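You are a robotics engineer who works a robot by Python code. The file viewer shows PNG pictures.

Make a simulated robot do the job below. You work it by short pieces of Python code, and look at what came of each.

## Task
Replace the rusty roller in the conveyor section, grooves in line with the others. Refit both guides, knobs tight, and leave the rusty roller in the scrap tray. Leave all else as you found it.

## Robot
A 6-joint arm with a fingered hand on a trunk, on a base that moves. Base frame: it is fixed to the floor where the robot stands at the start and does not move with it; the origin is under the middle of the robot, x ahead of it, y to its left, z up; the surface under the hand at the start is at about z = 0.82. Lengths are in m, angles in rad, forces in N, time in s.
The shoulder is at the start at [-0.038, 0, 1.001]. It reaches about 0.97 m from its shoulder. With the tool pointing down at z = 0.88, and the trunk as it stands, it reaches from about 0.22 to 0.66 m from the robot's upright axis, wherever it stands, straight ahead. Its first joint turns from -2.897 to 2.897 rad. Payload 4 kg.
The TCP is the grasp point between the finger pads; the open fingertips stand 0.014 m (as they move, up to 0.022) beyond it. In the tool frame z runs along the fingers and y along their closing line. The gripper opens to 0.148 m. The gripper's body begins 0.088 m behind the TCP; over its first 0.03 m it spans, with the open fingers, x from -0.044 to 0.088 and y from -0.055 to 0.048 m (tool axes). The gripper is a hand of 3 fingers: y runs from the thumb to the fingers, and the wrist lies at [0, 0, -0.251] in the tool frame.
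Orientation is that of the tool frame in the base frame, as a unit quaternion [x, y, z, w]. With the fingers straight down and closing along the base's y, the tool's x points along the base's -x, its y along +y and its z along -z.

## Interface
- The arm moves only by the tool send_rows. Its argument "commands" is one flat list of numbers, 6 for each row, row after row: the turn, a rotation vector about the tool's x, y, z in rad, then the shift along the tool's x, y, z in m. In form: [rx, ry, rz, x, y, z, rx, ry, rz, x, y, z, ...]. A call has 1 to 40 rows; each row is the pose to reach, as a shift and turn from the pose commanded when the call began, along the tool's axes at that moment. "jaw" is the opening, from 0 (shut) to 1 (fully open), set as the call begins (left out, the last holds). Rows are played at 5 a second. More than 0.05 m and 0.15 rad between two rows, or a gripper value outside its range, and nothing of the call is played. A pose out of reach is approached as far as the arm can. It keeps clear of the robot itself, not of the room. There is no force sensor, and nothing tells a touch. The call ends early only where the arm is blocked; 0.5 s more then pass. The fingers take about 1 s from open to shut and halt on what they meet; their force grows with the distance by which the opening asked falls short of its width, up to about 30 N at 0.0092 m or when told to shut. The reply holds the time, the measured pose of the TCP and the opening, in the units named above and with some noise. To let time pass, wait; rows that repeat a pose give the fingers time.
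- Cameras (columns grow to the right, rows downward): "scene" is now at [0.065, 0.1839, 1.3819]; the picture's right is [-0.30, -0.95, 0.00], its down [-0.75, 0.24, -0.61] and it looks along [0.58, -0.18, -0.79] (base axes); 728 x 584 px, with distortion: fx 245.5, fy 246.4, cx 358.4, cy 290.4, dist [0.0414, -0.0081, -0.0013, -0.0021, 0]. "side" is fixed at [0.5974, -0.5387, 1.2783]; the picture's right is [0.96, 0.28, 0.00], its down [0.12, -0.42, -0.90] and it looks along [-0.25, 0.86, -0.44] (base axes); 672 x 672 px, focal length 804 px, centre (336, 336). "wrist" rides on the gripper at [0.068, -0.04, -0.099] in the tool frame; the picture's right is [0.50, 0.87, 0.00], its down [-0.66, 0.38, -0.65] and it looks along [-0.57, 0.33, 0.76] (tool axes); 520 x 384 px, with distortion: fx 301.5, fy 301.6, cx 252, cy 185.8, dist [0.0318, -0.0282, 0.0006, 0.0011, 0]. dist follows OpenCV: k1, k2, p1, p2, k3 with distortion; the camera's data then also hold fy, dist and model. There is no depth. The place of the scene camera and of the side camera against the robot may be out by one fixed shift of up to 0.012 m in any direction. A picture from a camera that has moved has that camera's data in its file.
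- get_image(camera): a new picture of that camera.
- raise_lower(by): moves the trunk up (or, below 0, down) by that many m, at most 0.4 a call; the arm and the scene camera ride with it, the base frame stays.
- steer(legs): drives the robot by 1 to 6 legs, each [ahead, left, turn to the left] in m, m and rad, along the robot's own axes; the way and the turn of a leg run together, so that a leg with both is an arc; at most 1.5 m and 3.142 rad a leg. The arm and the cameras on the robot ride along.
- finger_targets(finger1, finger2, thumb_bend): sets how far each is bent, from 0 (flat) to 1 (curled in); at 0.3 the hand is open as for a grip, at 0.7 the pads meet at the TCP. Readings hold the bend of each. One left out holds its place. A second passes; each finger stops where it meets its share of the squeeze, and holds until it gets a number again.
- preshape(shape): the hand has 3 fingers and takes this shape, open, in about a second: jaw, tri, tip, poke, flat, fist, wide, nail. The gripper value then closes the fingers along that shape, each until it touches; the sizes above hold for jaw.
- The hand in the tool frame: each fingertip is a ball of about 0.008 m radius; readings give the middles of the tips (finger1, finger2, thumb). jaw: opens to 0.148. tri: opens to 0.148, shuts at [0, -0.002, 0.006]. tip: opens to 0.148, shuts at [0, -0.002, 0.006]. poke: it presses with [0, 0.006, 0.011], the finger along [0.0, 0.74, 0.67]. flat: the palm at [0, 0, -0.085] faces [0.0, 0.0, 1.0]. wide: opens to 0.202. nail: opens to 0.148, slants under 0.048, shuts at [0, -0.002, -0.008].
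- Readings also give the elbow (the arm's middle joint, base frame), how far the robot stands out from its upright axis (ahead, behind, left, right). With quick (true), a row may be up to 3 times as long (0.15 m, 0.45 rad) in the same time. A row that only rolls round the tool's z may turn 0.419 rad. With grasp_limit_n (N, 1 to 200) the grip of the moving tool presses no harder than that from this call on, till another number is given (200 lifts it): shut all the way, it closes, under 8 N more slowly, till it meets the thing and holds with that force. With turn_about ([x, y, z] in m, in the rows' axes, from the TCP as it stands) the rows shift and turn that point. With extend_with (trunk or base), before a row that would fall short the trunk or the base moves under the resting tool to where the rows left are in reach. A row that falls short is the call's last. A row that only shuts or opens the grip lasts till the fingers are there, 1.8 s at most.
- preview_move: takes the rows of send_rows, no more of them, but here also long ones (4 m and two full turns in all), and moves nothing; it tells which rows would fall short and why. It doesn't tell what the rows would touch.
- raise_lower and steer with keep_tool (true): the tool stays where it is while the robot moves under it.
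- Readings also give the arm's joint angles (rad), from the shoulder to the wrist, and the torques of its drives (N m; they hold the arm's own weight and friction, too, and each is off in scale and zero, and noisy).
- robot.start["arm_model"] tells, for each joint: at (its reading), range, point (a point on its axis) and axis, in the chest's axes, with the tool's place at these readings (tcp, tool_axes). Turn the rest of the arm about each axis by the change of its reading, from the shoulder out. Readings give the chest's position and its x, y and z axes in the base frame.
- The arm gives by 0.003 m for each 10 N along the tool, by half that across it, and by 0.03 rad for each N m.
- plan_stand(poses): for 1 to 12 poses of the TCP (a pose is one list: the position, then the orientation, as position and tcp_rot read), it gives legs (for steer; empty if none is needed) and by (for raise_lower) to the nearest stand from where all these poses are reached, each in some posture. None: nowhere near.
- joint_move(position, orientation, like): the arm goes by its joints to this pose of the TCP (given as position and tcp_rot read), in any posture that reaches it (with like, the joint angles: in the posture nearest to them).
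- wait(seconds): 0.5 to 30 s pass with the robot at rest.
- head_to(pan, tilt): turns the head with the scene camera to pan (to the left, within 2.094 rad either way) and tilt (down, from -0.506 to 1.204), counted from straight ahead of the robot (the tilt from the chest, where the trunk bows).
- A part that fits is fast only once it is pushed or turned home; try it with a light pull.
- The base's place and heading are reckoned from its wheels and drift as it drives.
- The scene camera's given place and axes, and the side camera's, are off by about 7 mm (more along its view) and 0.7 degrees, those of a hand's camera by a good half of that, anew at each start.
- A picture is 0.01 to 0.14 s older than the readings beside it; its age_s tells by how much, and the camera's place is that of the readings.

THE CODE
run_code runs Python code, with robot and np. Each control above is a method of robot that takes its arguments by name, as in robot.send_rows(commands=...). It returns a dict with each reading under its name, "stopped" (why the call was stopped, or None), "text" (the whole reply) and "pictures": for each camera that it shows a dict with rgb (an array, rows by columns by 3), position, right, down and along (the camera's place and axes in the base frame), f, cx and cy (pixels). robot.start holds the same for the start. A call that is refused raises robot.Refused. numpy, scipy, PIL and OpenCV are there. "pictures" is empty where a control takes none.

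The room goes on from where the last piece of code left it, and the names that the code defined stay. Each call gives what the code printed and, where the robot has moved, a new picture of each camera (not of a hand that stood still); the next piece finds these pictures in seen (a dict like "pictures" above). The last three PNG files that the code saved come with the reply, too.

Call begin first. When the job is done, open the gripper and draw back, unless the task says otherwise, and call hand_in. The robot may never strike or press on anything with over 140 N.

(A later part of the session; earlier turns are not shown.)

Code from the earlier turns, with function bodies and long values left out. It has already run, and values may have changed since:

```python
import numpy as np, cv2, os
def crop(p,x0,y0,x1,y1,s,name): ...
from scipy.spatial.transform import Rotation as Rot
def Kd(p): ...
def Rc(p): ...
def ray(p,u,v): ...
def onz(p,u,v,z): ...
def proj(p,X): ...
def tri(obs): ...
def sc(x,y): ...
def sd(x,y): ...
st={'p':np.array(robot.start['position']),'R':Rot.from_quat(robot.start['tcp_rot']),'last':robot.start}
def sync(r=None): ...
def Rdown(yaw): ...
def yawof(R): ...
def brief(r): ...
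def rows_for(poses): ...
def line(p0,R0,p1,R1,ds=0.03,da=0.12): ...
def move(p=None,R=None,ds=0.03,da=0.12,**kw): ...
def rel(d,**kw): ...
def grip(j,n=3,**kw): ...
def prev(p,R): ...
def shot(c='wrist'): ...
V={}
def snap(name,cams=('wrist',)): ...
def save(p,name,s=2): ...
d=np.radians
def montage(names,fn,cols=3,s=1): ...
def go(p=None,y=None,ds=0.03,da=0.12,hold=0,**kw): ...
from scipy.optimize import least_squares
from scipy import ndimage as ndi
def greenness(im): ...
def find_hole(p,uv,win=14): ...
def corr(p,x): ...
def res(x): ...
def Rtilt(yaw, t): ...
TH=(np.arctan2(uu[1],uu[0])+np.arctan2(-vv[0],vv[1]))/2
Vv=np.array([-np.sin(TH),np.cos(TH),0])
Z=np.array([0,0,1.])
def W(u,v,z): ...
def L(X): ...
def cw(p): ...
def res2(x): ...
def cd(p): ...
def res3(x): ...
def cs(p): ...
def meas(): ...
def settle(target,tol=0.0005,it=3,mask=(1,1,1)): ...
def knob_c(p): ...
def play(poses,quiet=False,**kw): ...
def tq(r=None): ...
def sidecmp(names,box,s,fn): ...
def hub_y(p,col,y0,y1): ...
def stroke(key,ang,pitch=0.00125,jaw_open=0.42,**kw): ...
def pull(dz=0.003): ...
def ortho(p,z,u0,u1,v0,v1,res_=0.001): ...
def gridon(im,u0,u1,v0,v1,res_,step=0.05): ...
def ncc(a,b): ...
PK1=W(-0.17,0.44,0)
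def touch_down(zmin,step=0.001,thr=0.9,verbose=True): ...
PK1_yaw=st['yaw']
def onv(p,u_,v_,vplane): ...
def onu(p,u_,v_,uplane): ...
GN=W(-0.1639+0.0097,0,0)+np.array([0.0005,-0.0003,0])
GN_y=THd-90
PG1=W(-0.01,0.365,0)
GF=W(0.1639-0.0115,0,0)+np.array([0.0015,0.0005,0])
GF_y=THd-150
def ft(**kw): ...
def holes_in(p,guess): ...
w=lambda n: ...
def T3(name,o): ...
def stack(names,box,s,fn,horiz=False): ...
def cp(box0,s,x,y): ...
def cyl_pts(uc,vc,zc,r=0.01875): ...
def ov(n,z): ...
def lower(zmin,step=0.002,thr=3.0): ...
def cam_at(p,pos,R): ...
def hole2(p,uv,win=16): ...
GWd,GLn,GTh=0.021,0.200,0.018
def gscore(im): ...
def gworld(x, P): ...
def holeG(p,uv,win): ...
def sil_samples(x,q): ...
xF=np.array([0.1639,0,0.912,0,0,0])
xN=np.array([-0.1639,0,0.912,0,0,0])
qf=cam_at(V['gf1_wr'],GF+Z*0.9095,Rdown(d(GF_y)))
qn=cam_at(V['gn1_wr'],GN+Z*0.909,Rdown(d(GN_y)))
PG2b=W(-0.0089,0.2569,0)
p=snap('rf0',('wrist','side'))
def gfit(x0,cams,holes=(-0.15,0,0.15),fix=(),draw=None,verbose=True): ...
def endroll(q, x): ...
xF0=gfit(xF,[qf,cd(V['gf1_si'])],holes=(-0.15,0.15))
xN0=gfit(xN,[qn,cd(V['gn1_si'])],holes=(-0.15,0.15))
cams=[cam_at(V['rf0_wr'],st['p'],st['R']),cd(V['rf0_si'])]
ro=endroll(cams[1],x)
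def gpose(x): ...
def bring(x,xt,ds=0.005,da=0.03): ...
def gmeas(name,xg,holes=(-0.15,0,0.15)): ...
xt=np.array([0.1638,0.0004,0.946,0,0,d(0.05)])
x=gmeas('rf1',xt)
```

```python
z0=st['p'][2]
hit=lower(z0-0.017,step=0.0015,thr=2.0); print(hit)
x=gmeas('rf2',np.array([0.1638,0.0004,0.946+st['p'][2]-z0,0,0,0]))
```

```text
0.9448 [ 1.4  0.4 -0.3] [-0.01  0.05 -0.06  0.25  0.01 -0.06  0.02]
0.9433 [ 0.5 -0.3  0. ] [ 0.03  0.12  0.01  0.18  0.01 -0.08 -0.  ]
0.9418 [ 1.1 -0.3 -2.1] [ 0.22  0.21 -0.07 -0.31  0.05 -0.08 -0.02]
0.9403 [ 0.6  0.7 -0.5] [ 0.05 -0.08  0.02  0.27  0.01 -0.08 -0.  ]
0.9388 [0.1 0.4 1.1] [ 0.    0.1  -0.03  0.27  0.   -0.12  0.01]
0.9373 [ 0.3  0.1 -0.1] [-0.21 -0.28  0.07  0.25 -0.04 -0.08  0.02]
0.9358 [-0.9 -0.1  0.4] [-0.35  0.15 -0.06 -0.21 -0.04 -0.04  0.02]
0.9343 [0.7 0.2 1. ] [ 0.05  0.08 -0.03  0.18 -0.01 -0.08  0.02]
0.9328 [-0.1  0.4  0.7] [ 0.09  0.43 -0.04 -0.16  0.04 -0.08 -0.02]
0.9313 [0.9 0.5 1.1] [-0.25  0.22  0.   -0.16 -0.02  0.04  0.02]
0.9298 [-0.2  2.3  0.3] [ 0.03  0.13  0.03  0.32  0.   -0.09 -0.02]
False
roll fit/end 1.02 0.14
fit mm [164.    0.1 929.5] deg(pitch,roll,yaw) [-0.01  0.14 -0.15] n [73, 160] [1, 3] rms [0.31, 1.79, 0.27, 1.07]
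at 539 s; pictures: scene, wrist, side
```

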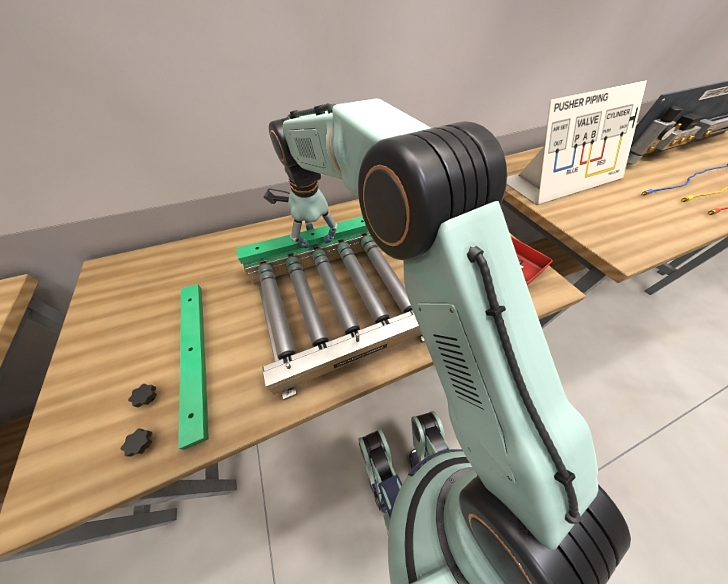

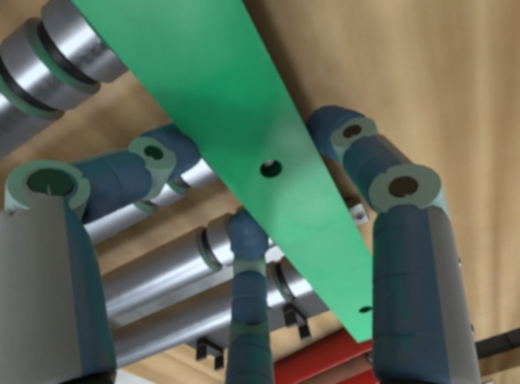

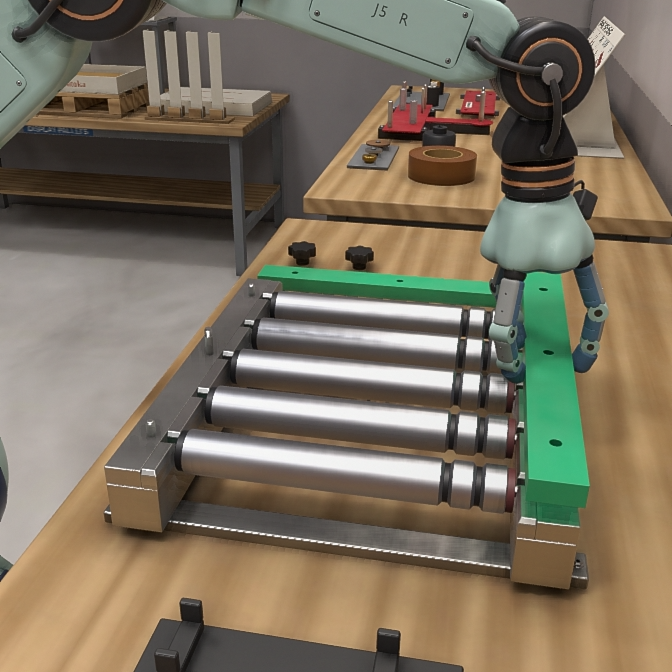

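```python
play([(st['p'],Rot.from_euler('z',d(0.15))*st['R'])]*2,quiet=True)
hit=lower(0.909,step=0.0015,thr=3.5); print(hit)
x=gmeas('rf3',np.array([0.1638,0.0004,0.9125,0,0,0]),holes=(-0.15,0.15))
stack(['noknob_si','rf3_si'],(470,260,640,560),3.5,'a.png',horiz=True)
```

```text
0.9283 [-0.4  0.9 -0.3] [ 0.19  0.1  -0.03  0.24  0.   -0.05  0.01]
0.9268 [ 0.1  1.4 -1.5] [ 0.25  0.2  -0.06 -0.18  0.04 -0.04 -0.02]
0.9253 [ 0.6  0.  -0.1] [-0.1   0.1  -0.19  0.29 -0.06 -0.06  0.04]
0.9238 [0.3 0.5 0.4] [-0.05 -0.11 -0.02  0.1  -0.09  0.02  0.02]
0.9223 [ 1.6  0.2 -0.5] [-0.18  0.05 -0.08  0.16 -0.1  -0.12  0.02]
0.9208 [-0.6  1.5  1.4] [ 0.02  0.48 -0.07  0.21  0.08 -0.36 -0.02]
0.9193 [0.  0.5 0.7] [ 0.4   0.11 -0.07  0.18  0.14 -0.28 -0.04]
0.9178 [ 0.7  0.5 -0.3] [ 0.08  0.32 -0.14  0.12  0.03 -0.24 -0.02]
0.9163 [ 0.7  0.8 -0.8] [ 0.    0.3  -0.08 -0.22  0.12  0.03 -0.02]
0.9148 [ 0.1 -0.2 -0.9] [-0.07  0.3  -0.14  0.26  0.   -0.12  0.01]
0.9133 [1.2 0.6 0. ] [ 0.05 -0.32 -0.04  0.15  0.04 -0.15 -0.  ]
0.9118 [1.8 1.2 1.7] [ 0.01  0.71 -0.06  1.02  0.   -0.2   0.02]
0.9103 [1.7 1.3 2.8] [ 0.05  2.2  -0.19  2.38 -0.01 -0.05  0.02]
True
roll fit/end -0.84 -0.19
fit mm [164.2  -3.4 912.3] deg(pitch,roll,yaw) [-1.02 -0.19 -0.08] n [70, 160] [0, 2] rms [0.38, 0.3, 3.74]
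at 547 s; pictures: scene, wrist, side, a.png
```

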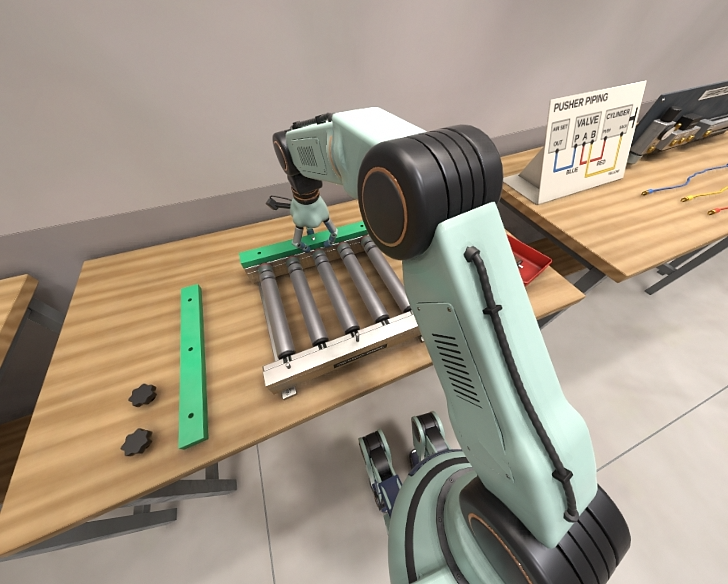

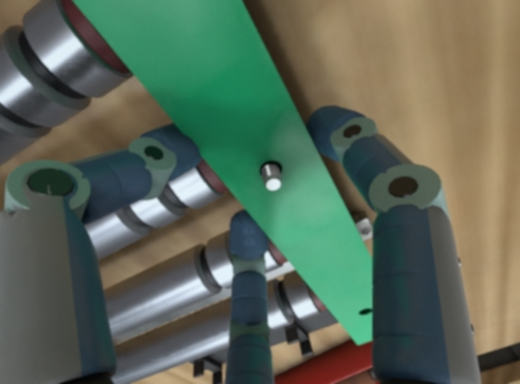

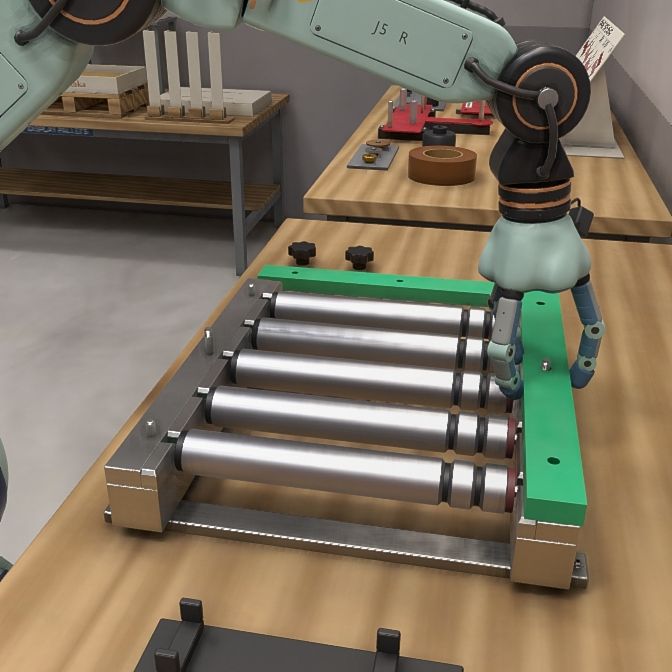

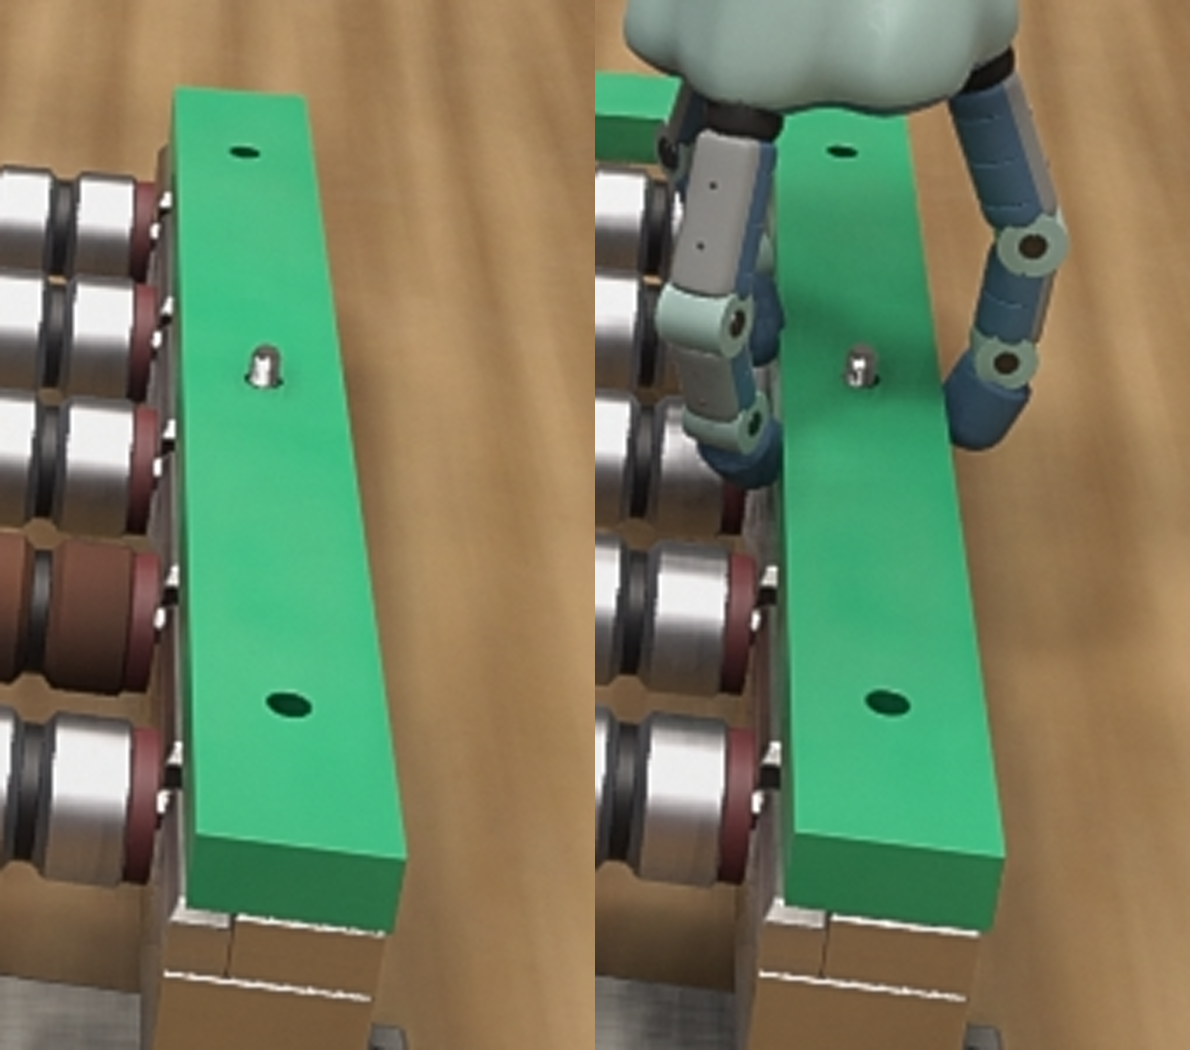

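```python
play([(st['p']+Z*0.002,st['R'])]*2,quiet=True)
r=ft(finger1=0.52)
r=ft(finger1=0.47,finger2=0.48,thumb_bend=0.48)
move(st['p']+Z*0.03,ds=0.006,quiet=True)
move(GF+Z*0.97,Rdown(d(GF_y)),quiet=True); st['yaw']=GF_y
grip(0.62,quiet=True)
p=snap('rf4',('wrist','side')); gfit(xF,[cam_at(p,st['p'],st['R']),cd(V['rf4_si'])],holes=(-0.15,0.15))
go(PG1+Z*0.97,GN_y+90,da=0.14,quiet=True)
go(PG1+Z*0.88,ds=0.02,quiet=True)
go(PG1+Z*0.85,ds=0.01,hold=2)
p=snap('pg1g'); q=cam_at(p,st['p'],st['R'])
xp=gfit([-0.01,0.355,0.840,0,0,np.pi/2],[q],fix=(3,4))
```

```text
0.0477 [0.52, 0.58, 0.56] [[0.0318, 0.0187, 0.0127], [-0.0281, 0.0129, 0.0042], [0.0, -0.0346, 0.0062]] [-1.35, -16.97, 0.06, -8.79, 0.12, -0.45, -0.03] None
0.0708 [0.47, 0.48, 0.48] [[0.0434, 0.0248, 0.0072], [-0.0424, 0.024, 0.006], [-0.0002, -0.0477, 0.0057]] [-1.24, -17.38, 0.09, -8.91, -0.06, -0.19, 0.01] None
fit mm [163.9   0.6 913.1] deg(pitch,roll,yaw) [ 0.09  1.78 -0.05] n [121, 180] [1, 2] rms [0.31, 1.81, 0.26, 1.4]
t 560.0 pos [0.3991 0.4882 0.8499] dpos(mm) [-0.3  0.5 -0.1] yaw 5.2 drot(deg) [-0.11 -0.01  0.03] w 0.0922 bend [0.45, 0.45, 0.45] q [-0.873, 0.794, 0.0, 1.037, -0.162, 1.19, -0.735] 
fit mm [-11.5 354.9 840.9] deg(pitch,roll,yaw) [ 0.    0.   90.26] n [125] [2] rms [0.08, 0.1]
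at 560 s; pictures: scene, wrist, side
```

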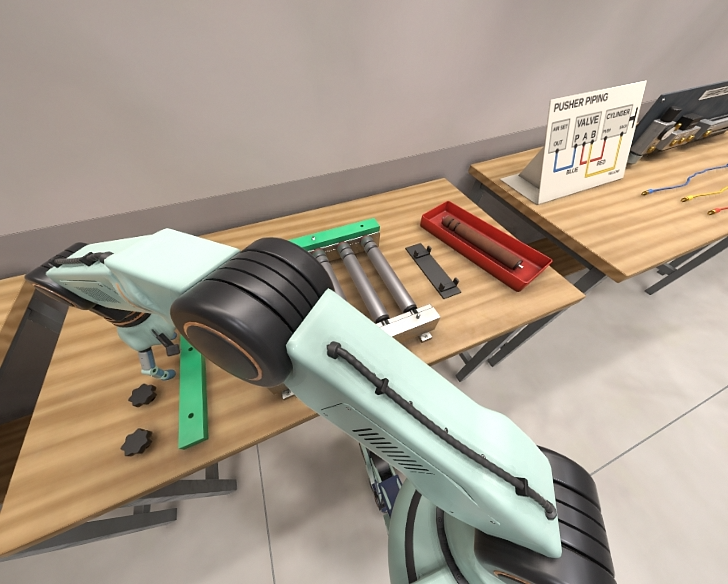

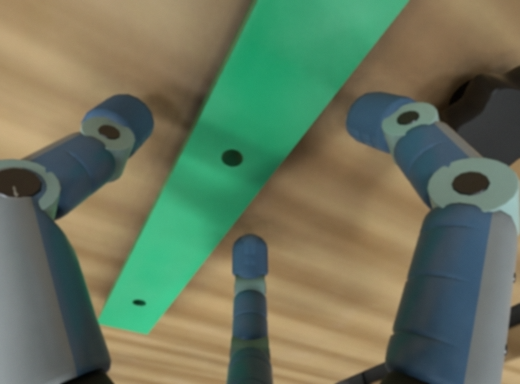

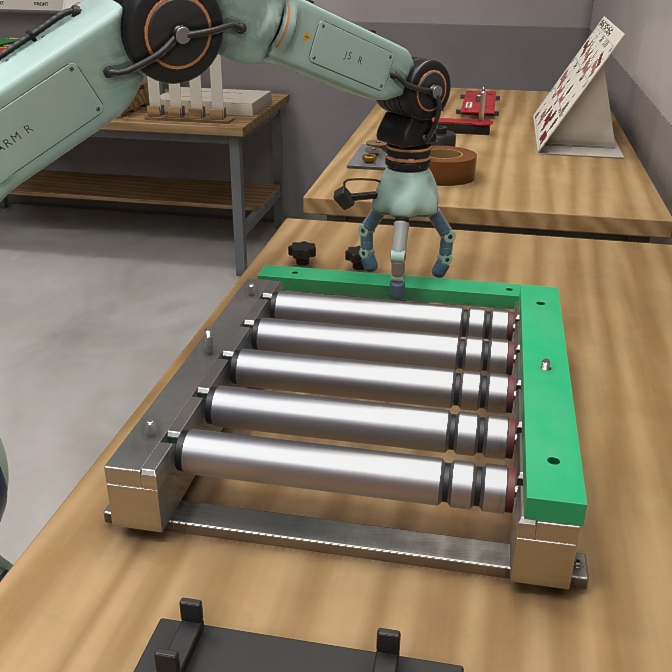

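```python
PG1b=W(-0.0115,0.3646,0)
go(PG1b+Z*0.85,GN_y+90.26,quiet=True)
go(PG1b+Z*0.839,ds=0.005,hold=1); print(tq())
r=grip(0.44,n=3); print(r['fingertips'])
r=ft(finger1=0.55,finger2=0.55,thumb_bend=0.54)
r=ft(finger1=0.56,finger2=0.56,thumb_bend=0.61)
p=snap('pg1h'); print(holeG(p,(228,174),16),holeG(p,(130,316),8))
for k in range(2):
    r=go(st['p']+Z*0.008,ds=0.003,hold=1); print(r['fingertips'],tq())
    p=snap('pg1i%d'%k); print(holeG(p,(228,174),16),holeG(p,(130,316),8))
r=robot.wait(seconds=2); p=snap('pg1j'); print(holeG(p,(228,174),16),holeG(p,(130,316),8),r['fingertips'])
montage(['pg1h_wr','pg1j_wr','gn8_wr'],'a.png')
```

```text
t 561.5 pos [0.3995 0.4885 0.8392] dpos(mm) [1.5 1.3 0.2] yaw 5.5 drot(deg) [-0.12  0.11  0.12] w 0.0922 bend [0.45, 0.45, 0.45] q [-0.873, 0.803, 0.0, 1.049, -0.164, 1.169, -0.74] 
[-3.68, -18.38, -0.02, -8.35, -0.05, -0.11, 0.03]
t 563.2 pos [0.3995 0.4884 0.8393] dpos(mm) [1.5 1.2 0.3] yaw 5.5 drot(deg) [-0.12  0.11  0.12] w 0.0656 bend [0.52, 0.52, 0.52] q [-0.873, 0.803, 0.0, 1.051, -0.164, 1.168, -0.74] 
[[0.0354, 0.0206, 0.0062], [-0.0352, 0.0198, 0.0071], [-0.0006, -0.0402, 0.0068]]
0.0481 [0.55, 0.54, 0.54] [[0.0298, 0.0178, 0.0071], [-0.0314, 0.0188, 0.0063], [0.0005, -0.0369, 0.0054]] [-3.73, -18.76, 0.08, -8.59, -0.12, -0.21, 0.02] None
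0.0466 [0.54, 0.54, 0.6] [[0.031, 0.021, 0.0056], [-0.0302, 0.0209, 0.0059], [0.0002, -0.0323, 0.0096]] [-4.55, -17.57, -0.04, -7.95, 0.29, -0.38, 0.03] None
None None
t 567.1 pos [0.3982 0.4874 0.8452] dpos(mm) [ 0.2  0.2 -1.8] yaw 5.5 drot(deg) [-0.13  0.22  0.12] w 0.0453 bend [0.56, 0.55, 0.59] q [-0.873, 0.794, 0.0, 1.045, -0.161, 1.18, -0.742] 
[[0.0291, 0.0166, 0.0076], [-0.03, 0.0169, 0.0065], [0.0, -0.0359, 0.0099]] [-4.13, -20.15, 0.14, -9.43, -0.17, -0.1, 0.03]
[230.7272 169.4199] None
t 567.9 pos [0.3976 0.4878 0.8552] dpos(mm) [-0.4  0.6  0.2] yaw 5.5 drot(deg) [-0.12  0.11  0.12] w 0.0453 bend [0.56, 0.55, 0.59] q [-0.874, 0.784, 0.0, 1.04, -0.161, 1.197, -0.744] 
[[0.0291, 0.0166, 0.0076], [-0.03, 0.0169, 0.0065], [0.0, -0.0359, 0.0099]] [-4.09, -19.53, 0.02, -10.15, -0.02, 0.06, 0.01]
[230.2126 168.9795] None
[230.1833 169.0088] None [[0.0291, 0.0166, 0.0076], [-0.03, 0.0169, 0.0065], [0.0, -0.0359, 0.0099]]
at 570 s; pictures: scene, wrist, side, a.png
```

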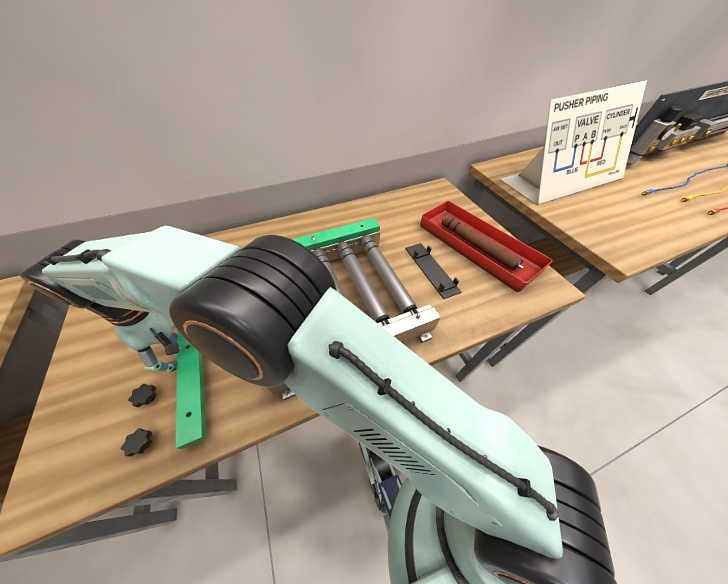

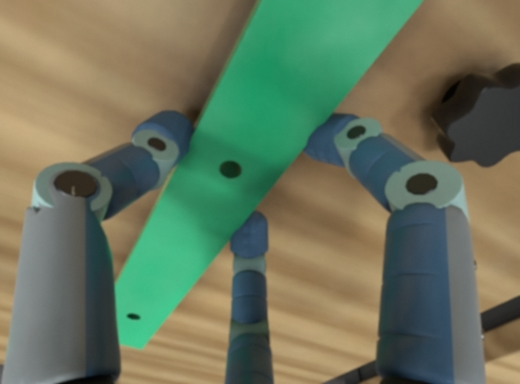

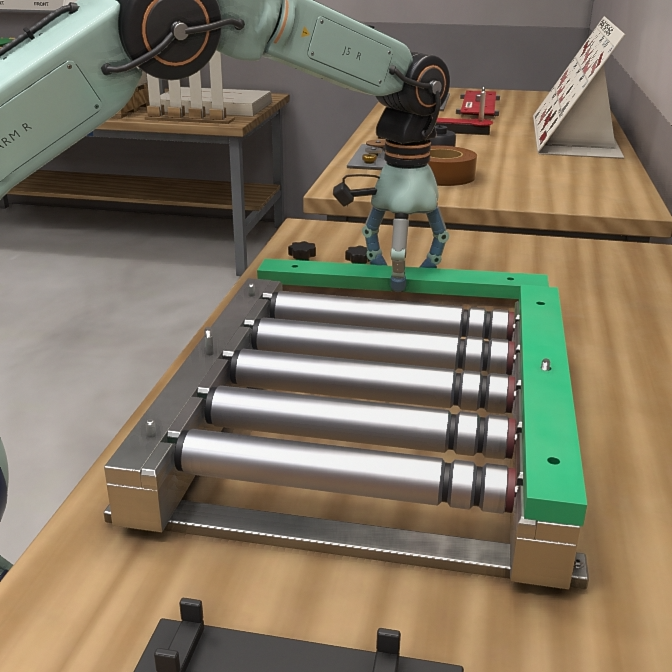

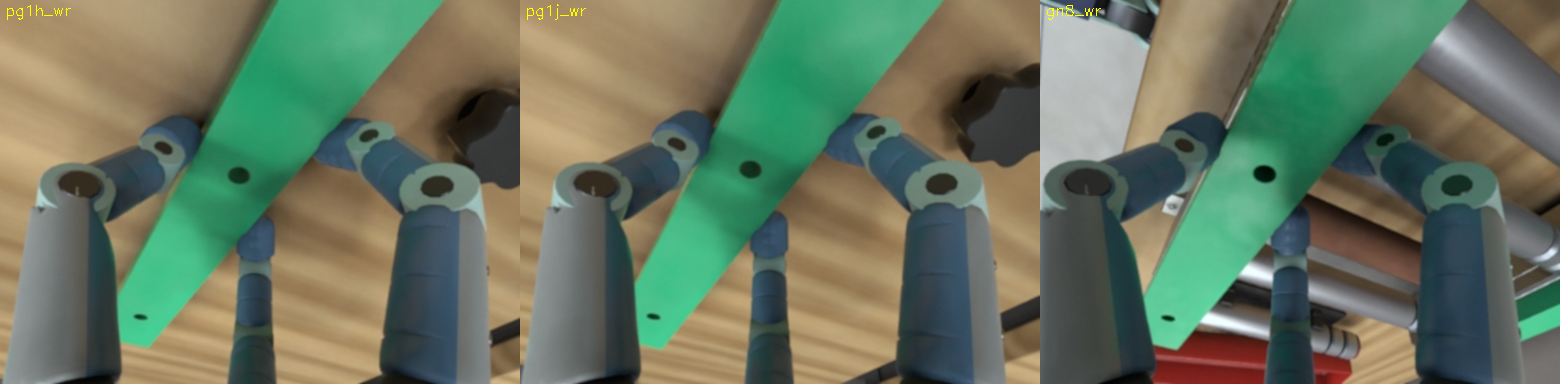

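```python
go(PG1b+Z*0.975,ds=0.012,hold=1); p=snap('x'); print(holeG(p,(228,170),16),st['last']['fingertips'])
go(W(-0.03,0.28,0.975),GN_y,ds=0.015,da=0.06,hold=1); p=snap('x'); print(holeG(p,(228,170),16),st['last']['fingertips'])
go(GN+Z*0.975,ds=0.015,quiet=True)
go(GN+Z*0.958,ds=0.008,hold=2)
x=gmeas('rn0',xN+[0,0,0.045,0,-0.03,0])
xt=np.array([-0.1636,-0.0001,0.946,0,0,d(-0.1)])
bring(x,xt); print(tq())
x=gmeas('rn1',xt)
crop(V['rn1_si'],80,230,310,500,4,'a.png')
```

```text
t 572.2 pos [0.3979 0.4878 0.9751] dpos(mm) [-0.1  0.6  0.1] yaw 5.5 drot(deg) [-0.12  0.11  0.12] w 0.0453 bend [0.56, 0.56, 0.59] q [-0.904, 0.726, 0.0, 0.801, -0.154, 1.492, -0.761] 
[230.0996 168.7946] [[0.0291, 0.0166, 0.0076], [-0.03, 0.0169, 0.0065], [0.0, -0.0359, 0.0099]]
t 578.0 pos [0.3884 0.4025 0.9745] dpos(mm) [ 1.3  1.2 -0.5] yaw -84.7 drot(deg) [0.15 0.17 0.14] w 0.0453 bend [0.56, 0.56, 0.59] q [-0.822, 0.461, 0.0, 1.26, -0.147, 1.286, 0.761] 
[228.9709 168.3774] [[0.0296, 0.0159, 0.0055], [-0.0299, 0.0161, 0.0065], [0.0, -0.0359, 0.0099]]
t 583.8 pos [0.2893 0.1122 0.9587] dpos(mm) [0.4 1.2 0.7] yaw -84.7 drot(deg) [-0.17  0.15  0.14] w 0.0452 bend [0.56, 0.56, 0.59] q [-0.38, -0.178, 0.0, 2.168, -0.091, 0.974, 0.332] 
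roll fit/end -3.91 -3.57
fit mm [-164.     0.3  955.5] deg(pitch,roll,yaw) [ 0.22 -3.57  0.46] n [87, 116] [2, 2] rms [0.15, 1.31, 0.29, 1.32]
t 585.3 pos [0.2901 0.1117 0.9477] dpos(mm) [ 0.6  1.2 -0.1] yaw -85.3 drot(deg) [0.14 0.1  0.13] w 0.0452 bend [0.56, 0.56, 0.59] q [-0.363, -0.127, 0.0, 2.145, -0.065, 1.0, 0.312] 
[-0.82, -8.49, 0.01, -8.84, 0.03, 0.1, 0.01]
roll fit/end -0.97 -0.34
fit mm [-163.7   -0.7  945.9] deg(pitch,roll,yaw) [ 0.13 -0.34 -0.01] n [89, 117] [2, 2] rms [0.25, 1.06, 0.28, 1.0]
at 585 s; pictures: scene, wrist, side, a.png
```

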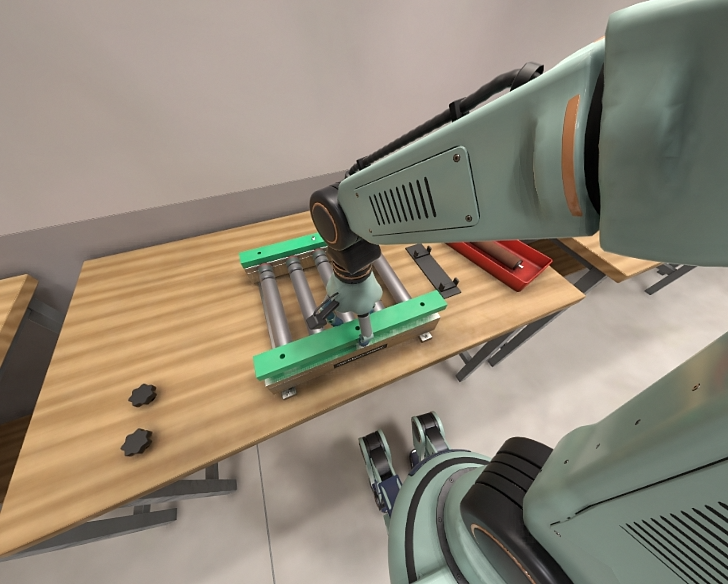

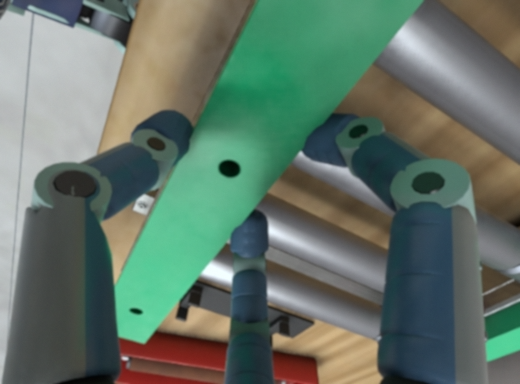

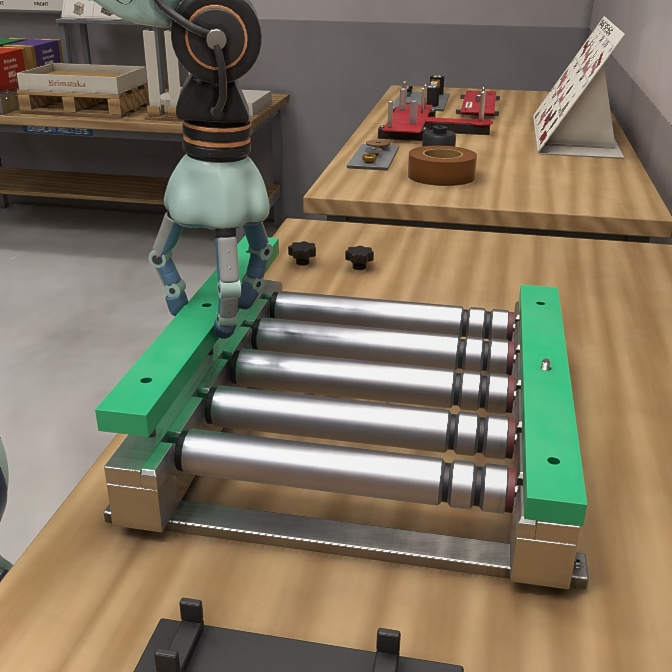

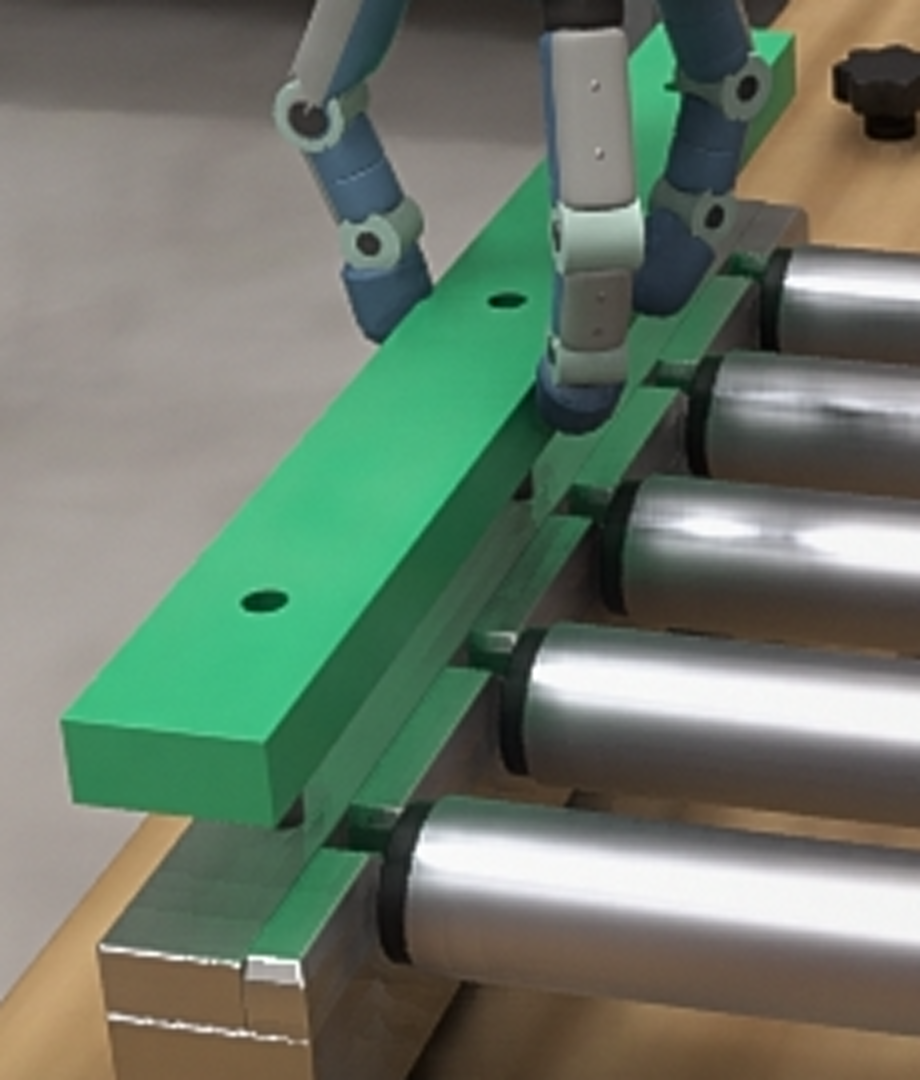

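```python
play([(st['p']+Vv*0.0004,st['R'])]*2,quiet=True)
z0=st['p'][2]
hit=lower(z0-0.017,step=0.0015,thr=1.8); print(hit)
x=gmeas('rn2',np.array([-0.1636,0.0,0.946+st['p'][2]-z0,0,0,0]))
```

```text
0.9463 [0.8 0.8 0.9] [ 0.35  0.13  0.1   0.2   0.07 -0.12 -0.03]
0.9448 [-0.7  2.   0.8] [ 0.05  0.2   0.    0.29  0.01 -0.1   0.02]
0.9433 [ 0.9 -0.3 -0.5] [ 0.06 -0.04 -0.    0.07 -0.01 -0.06 -0.01]
0.9418 [ 0.1  1.  -0.3] [ 0.13 -0.03  0.06  0.25 -0.02 -0.06  0.  ]
0.9403 [0.1 1.9 0.9] [ 0.06  0.19 -0.04  0.34 -0.03 -0.1   0.01]
0.9388 [-0.   0.8  1.4] [ 0.01  0.07 -0.02  0.29 -0.03 -0.08 -0.01]
0.9373 [-0.4  1.7  0.7] [ 0.13  0.01  0.08  0.31 -0.04 -0.12  0.01]
0.9358 [1.1 1.3 0.3] [ 0.05  0.01  0.02  0.32 -0.03 -0.11  0.02]
0.9343 [ 0.1  1.6 -0.2] [ 0.01  0.09  0.02  0.31 -0.02 -0.1   0.02]
0.9328 [ 0.1  1.3 -0.9] [ 0.08  0.09  0.02  0.46 -0.04 -0.12  0.01]
0.9313 [-0.   0.2 -0.8] [-0.01  0.02  0.02  0.37 -0.03 -0.1   0.01]
False
roll fit/end -1.35 -0.2
fit mm [-163.7   -0.4  929.1] deg(pitch,roll,yaw) [ 0.04 -0.2  -0.01] n [89, 117] [2, 2] rms [0.3, 1.23, 0.38, 2.07]
at 593 s; pictures: scene, wrist, side
```

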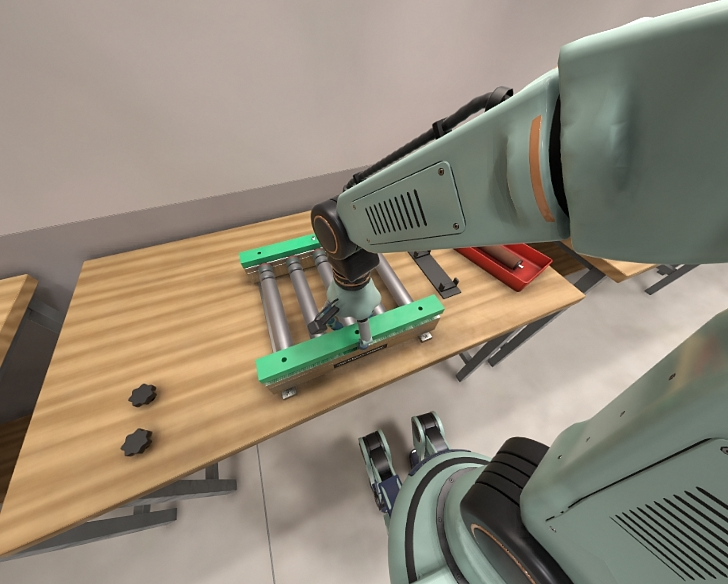

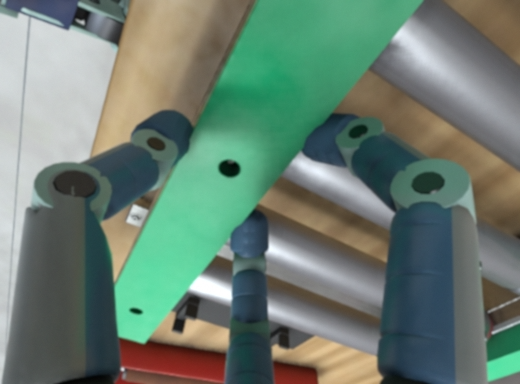

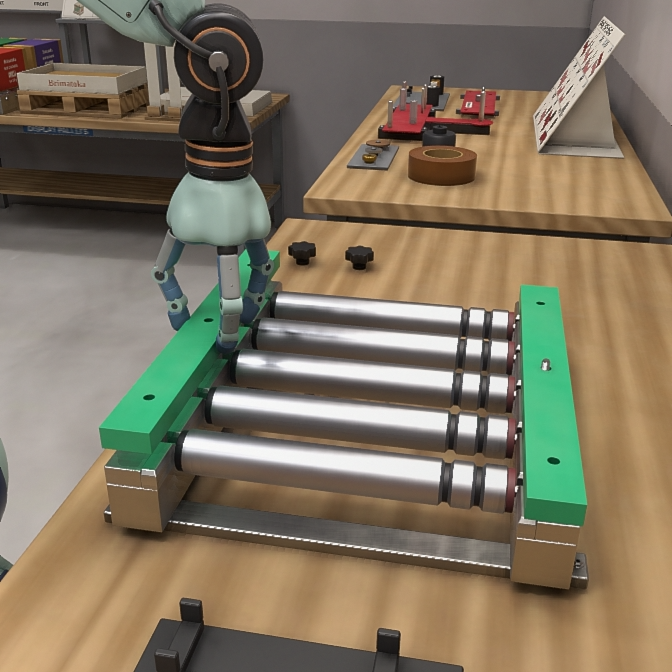

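```python
hit=lower(0.910,step=0.0015,thr=3.0); print(hit)
snap('rn3',('wrist','side'))
stack(['noknob_si','rn3_si'],(80,230,310,540),3.3,'a.png',horiz=True)
```

```text
0.9298 [1.  1.2 0.4] [-0.53  0.38 -0.08 -0.08 -0.08  0.14  0.02]
0.9283 [0.2 1.7 0.1] [-0.03  0.23 -0.03  0.23 -0.02 -0.06  0.01]
0.9268 [1.  1.2 0.2] [-0.08  0.24 -0.12  0.43 -0.08 -0.07  0.03]
0.9253 [0.9 1.7 1. ] [-0.36  0.38 -0.18  0.37 -0.1  -0.14  0.01]
0.9238 [-0.2  0.9 -0. ] [ 0.3  -0.21 -0.12  0.45  0.08 -0.09 -0.05]
0.9223 [0.2 0.8 0.8] [ 0.03  0.13  0.06  0.36  0.   -0.03 -0.02]
0.9208 [ 1.2  1.3 -0.4] [ 0.1  -0.12  0.02  0.36 -0.02 -0.02  0.  ]
0.9193 [0.4 1.3 0.2] [ 0.07  0.08 -0.18  0.45 -0.02 -0.03  0.  ]
0.9178 [-1.7  0.7 -0. ] [ 0.16 -0.17 -0.03  0.25 -0.02 -0.03 -0.01]
0.9163 [1.  1.9 0.8] [-0.05 -0.03 -0.16  0.52 -0.02 -0.06 -0.01]
0.9148 [ 0.7  0.5 -0.3] [-0.24 -0.02 -0.12  0.45 -0.06 -0.01  0.02]
0.9133 [-0.5  1.  -0.6] [ 0.02  0.57 -0.16  1.13 -0.02 -0.16  0.01]
0.9118 [-0.5  1.   0.7] [ 0.23  1.11 -0.03  1.73  0.02  0.   -0.04]
0.9103 [0.3 0.3 3.1] [ 0.32  2.43 -0.08  3.   -0.02 -0.22 -0.02]
True
at 601 s; pictures: scene, wrist, side, a.png
```

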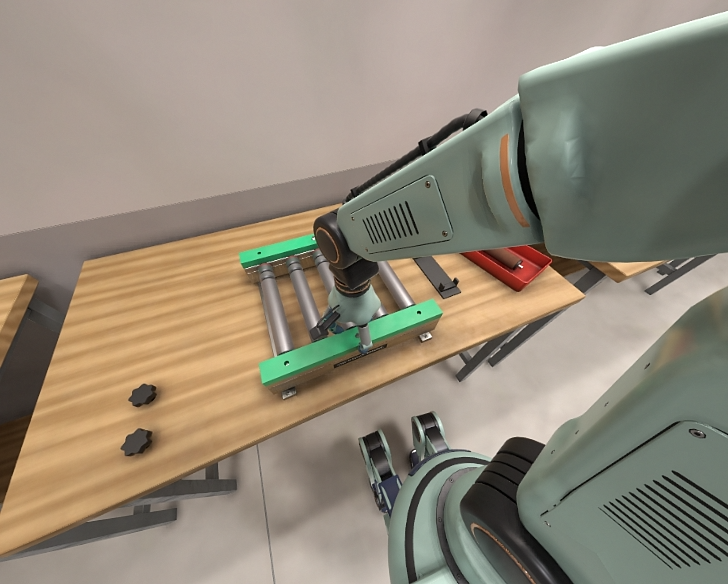

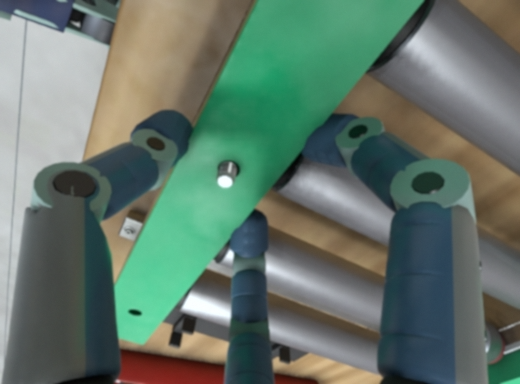

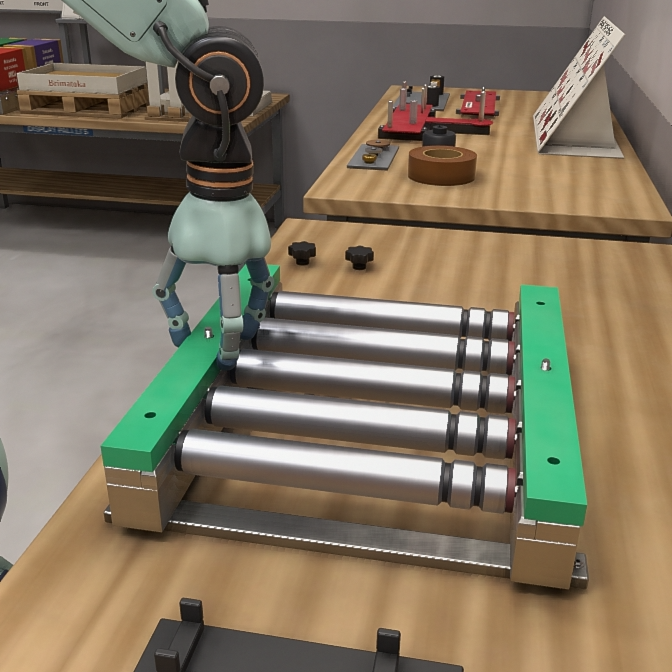

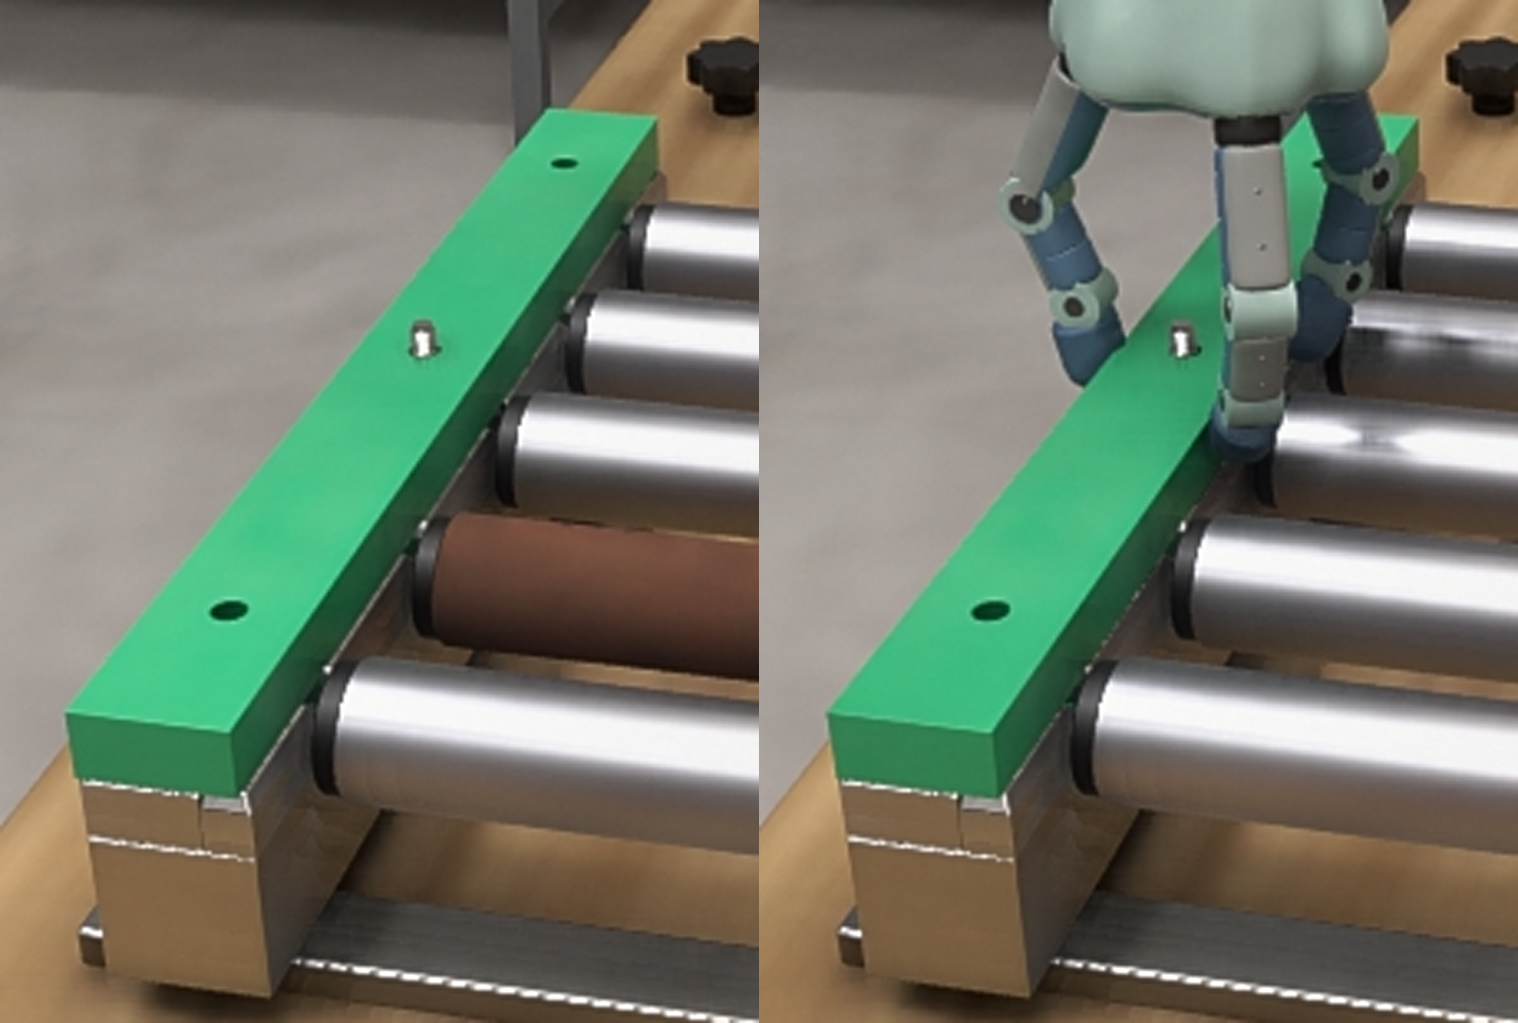

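```python
play([(st['p']+Z*0.002,st['R'])]*2,quiet=True)
r=ft(finger1=0.48,finger2=0.48,thumb_bend=0.48)
move(st['p']+Z*0.03,ds=0.006,quiet=True)
move(GN+Z*0.97,Rdown(d(GN_y)),quiet=True); st['yaw']=GN_y
grip(0.45,quiet=True)
p=snap('rn4',('wrist','side')); gfit(xN,[cam_at(p,st['p'],st['R']),cd(V['rn4_si'])],holes=(-0.15,0.15))
go(PK1+Z*0.97,PK1_yaw,da=0.14,quiet=True)
go(PK1+Z*0.88,ds=0.02,quiet=True)
go(PK1+Z*0.8465,ds=0.008,hold=2)
snap('pk1c')
stack(['pk1a_wr','pk1c_wr','k0_wr'],(180,110,320,240),4,'a.png',horiz=True)
```

```text
0.0701 [0.48, 0.48, 0.48] [[0.0434, 0.0238, 0.0058], [-0.0418, 0.024, 0.0071], [-0.0003, -0.0489, 0.006]] [-0.79, -8.05, 0.0, -7.45, 0.0, 0.03, 0.01] None
fit mm [-165.     0.8  910.7] deg(pitch,roll,yaw) [-0.16 -0.83 -0.01] n [114, 161] [1, 1] rms [0.2, 1.45, 0.15, 0.74]
t 614.0 pos [0.2345 0.5496 0.8469] dpos(mm) [1.2 1.5 0.4] yaw 98.1 drot(deg) [-0.01  0.16  0.11] w 0.0669 bend [0.52, 0.52, 0.52] q [-1.147, 0.709, 0.0, 1.295, -0.204, 1.065, -2.042]
at 614 s; pictures: scene, wrist, side, a.png
```

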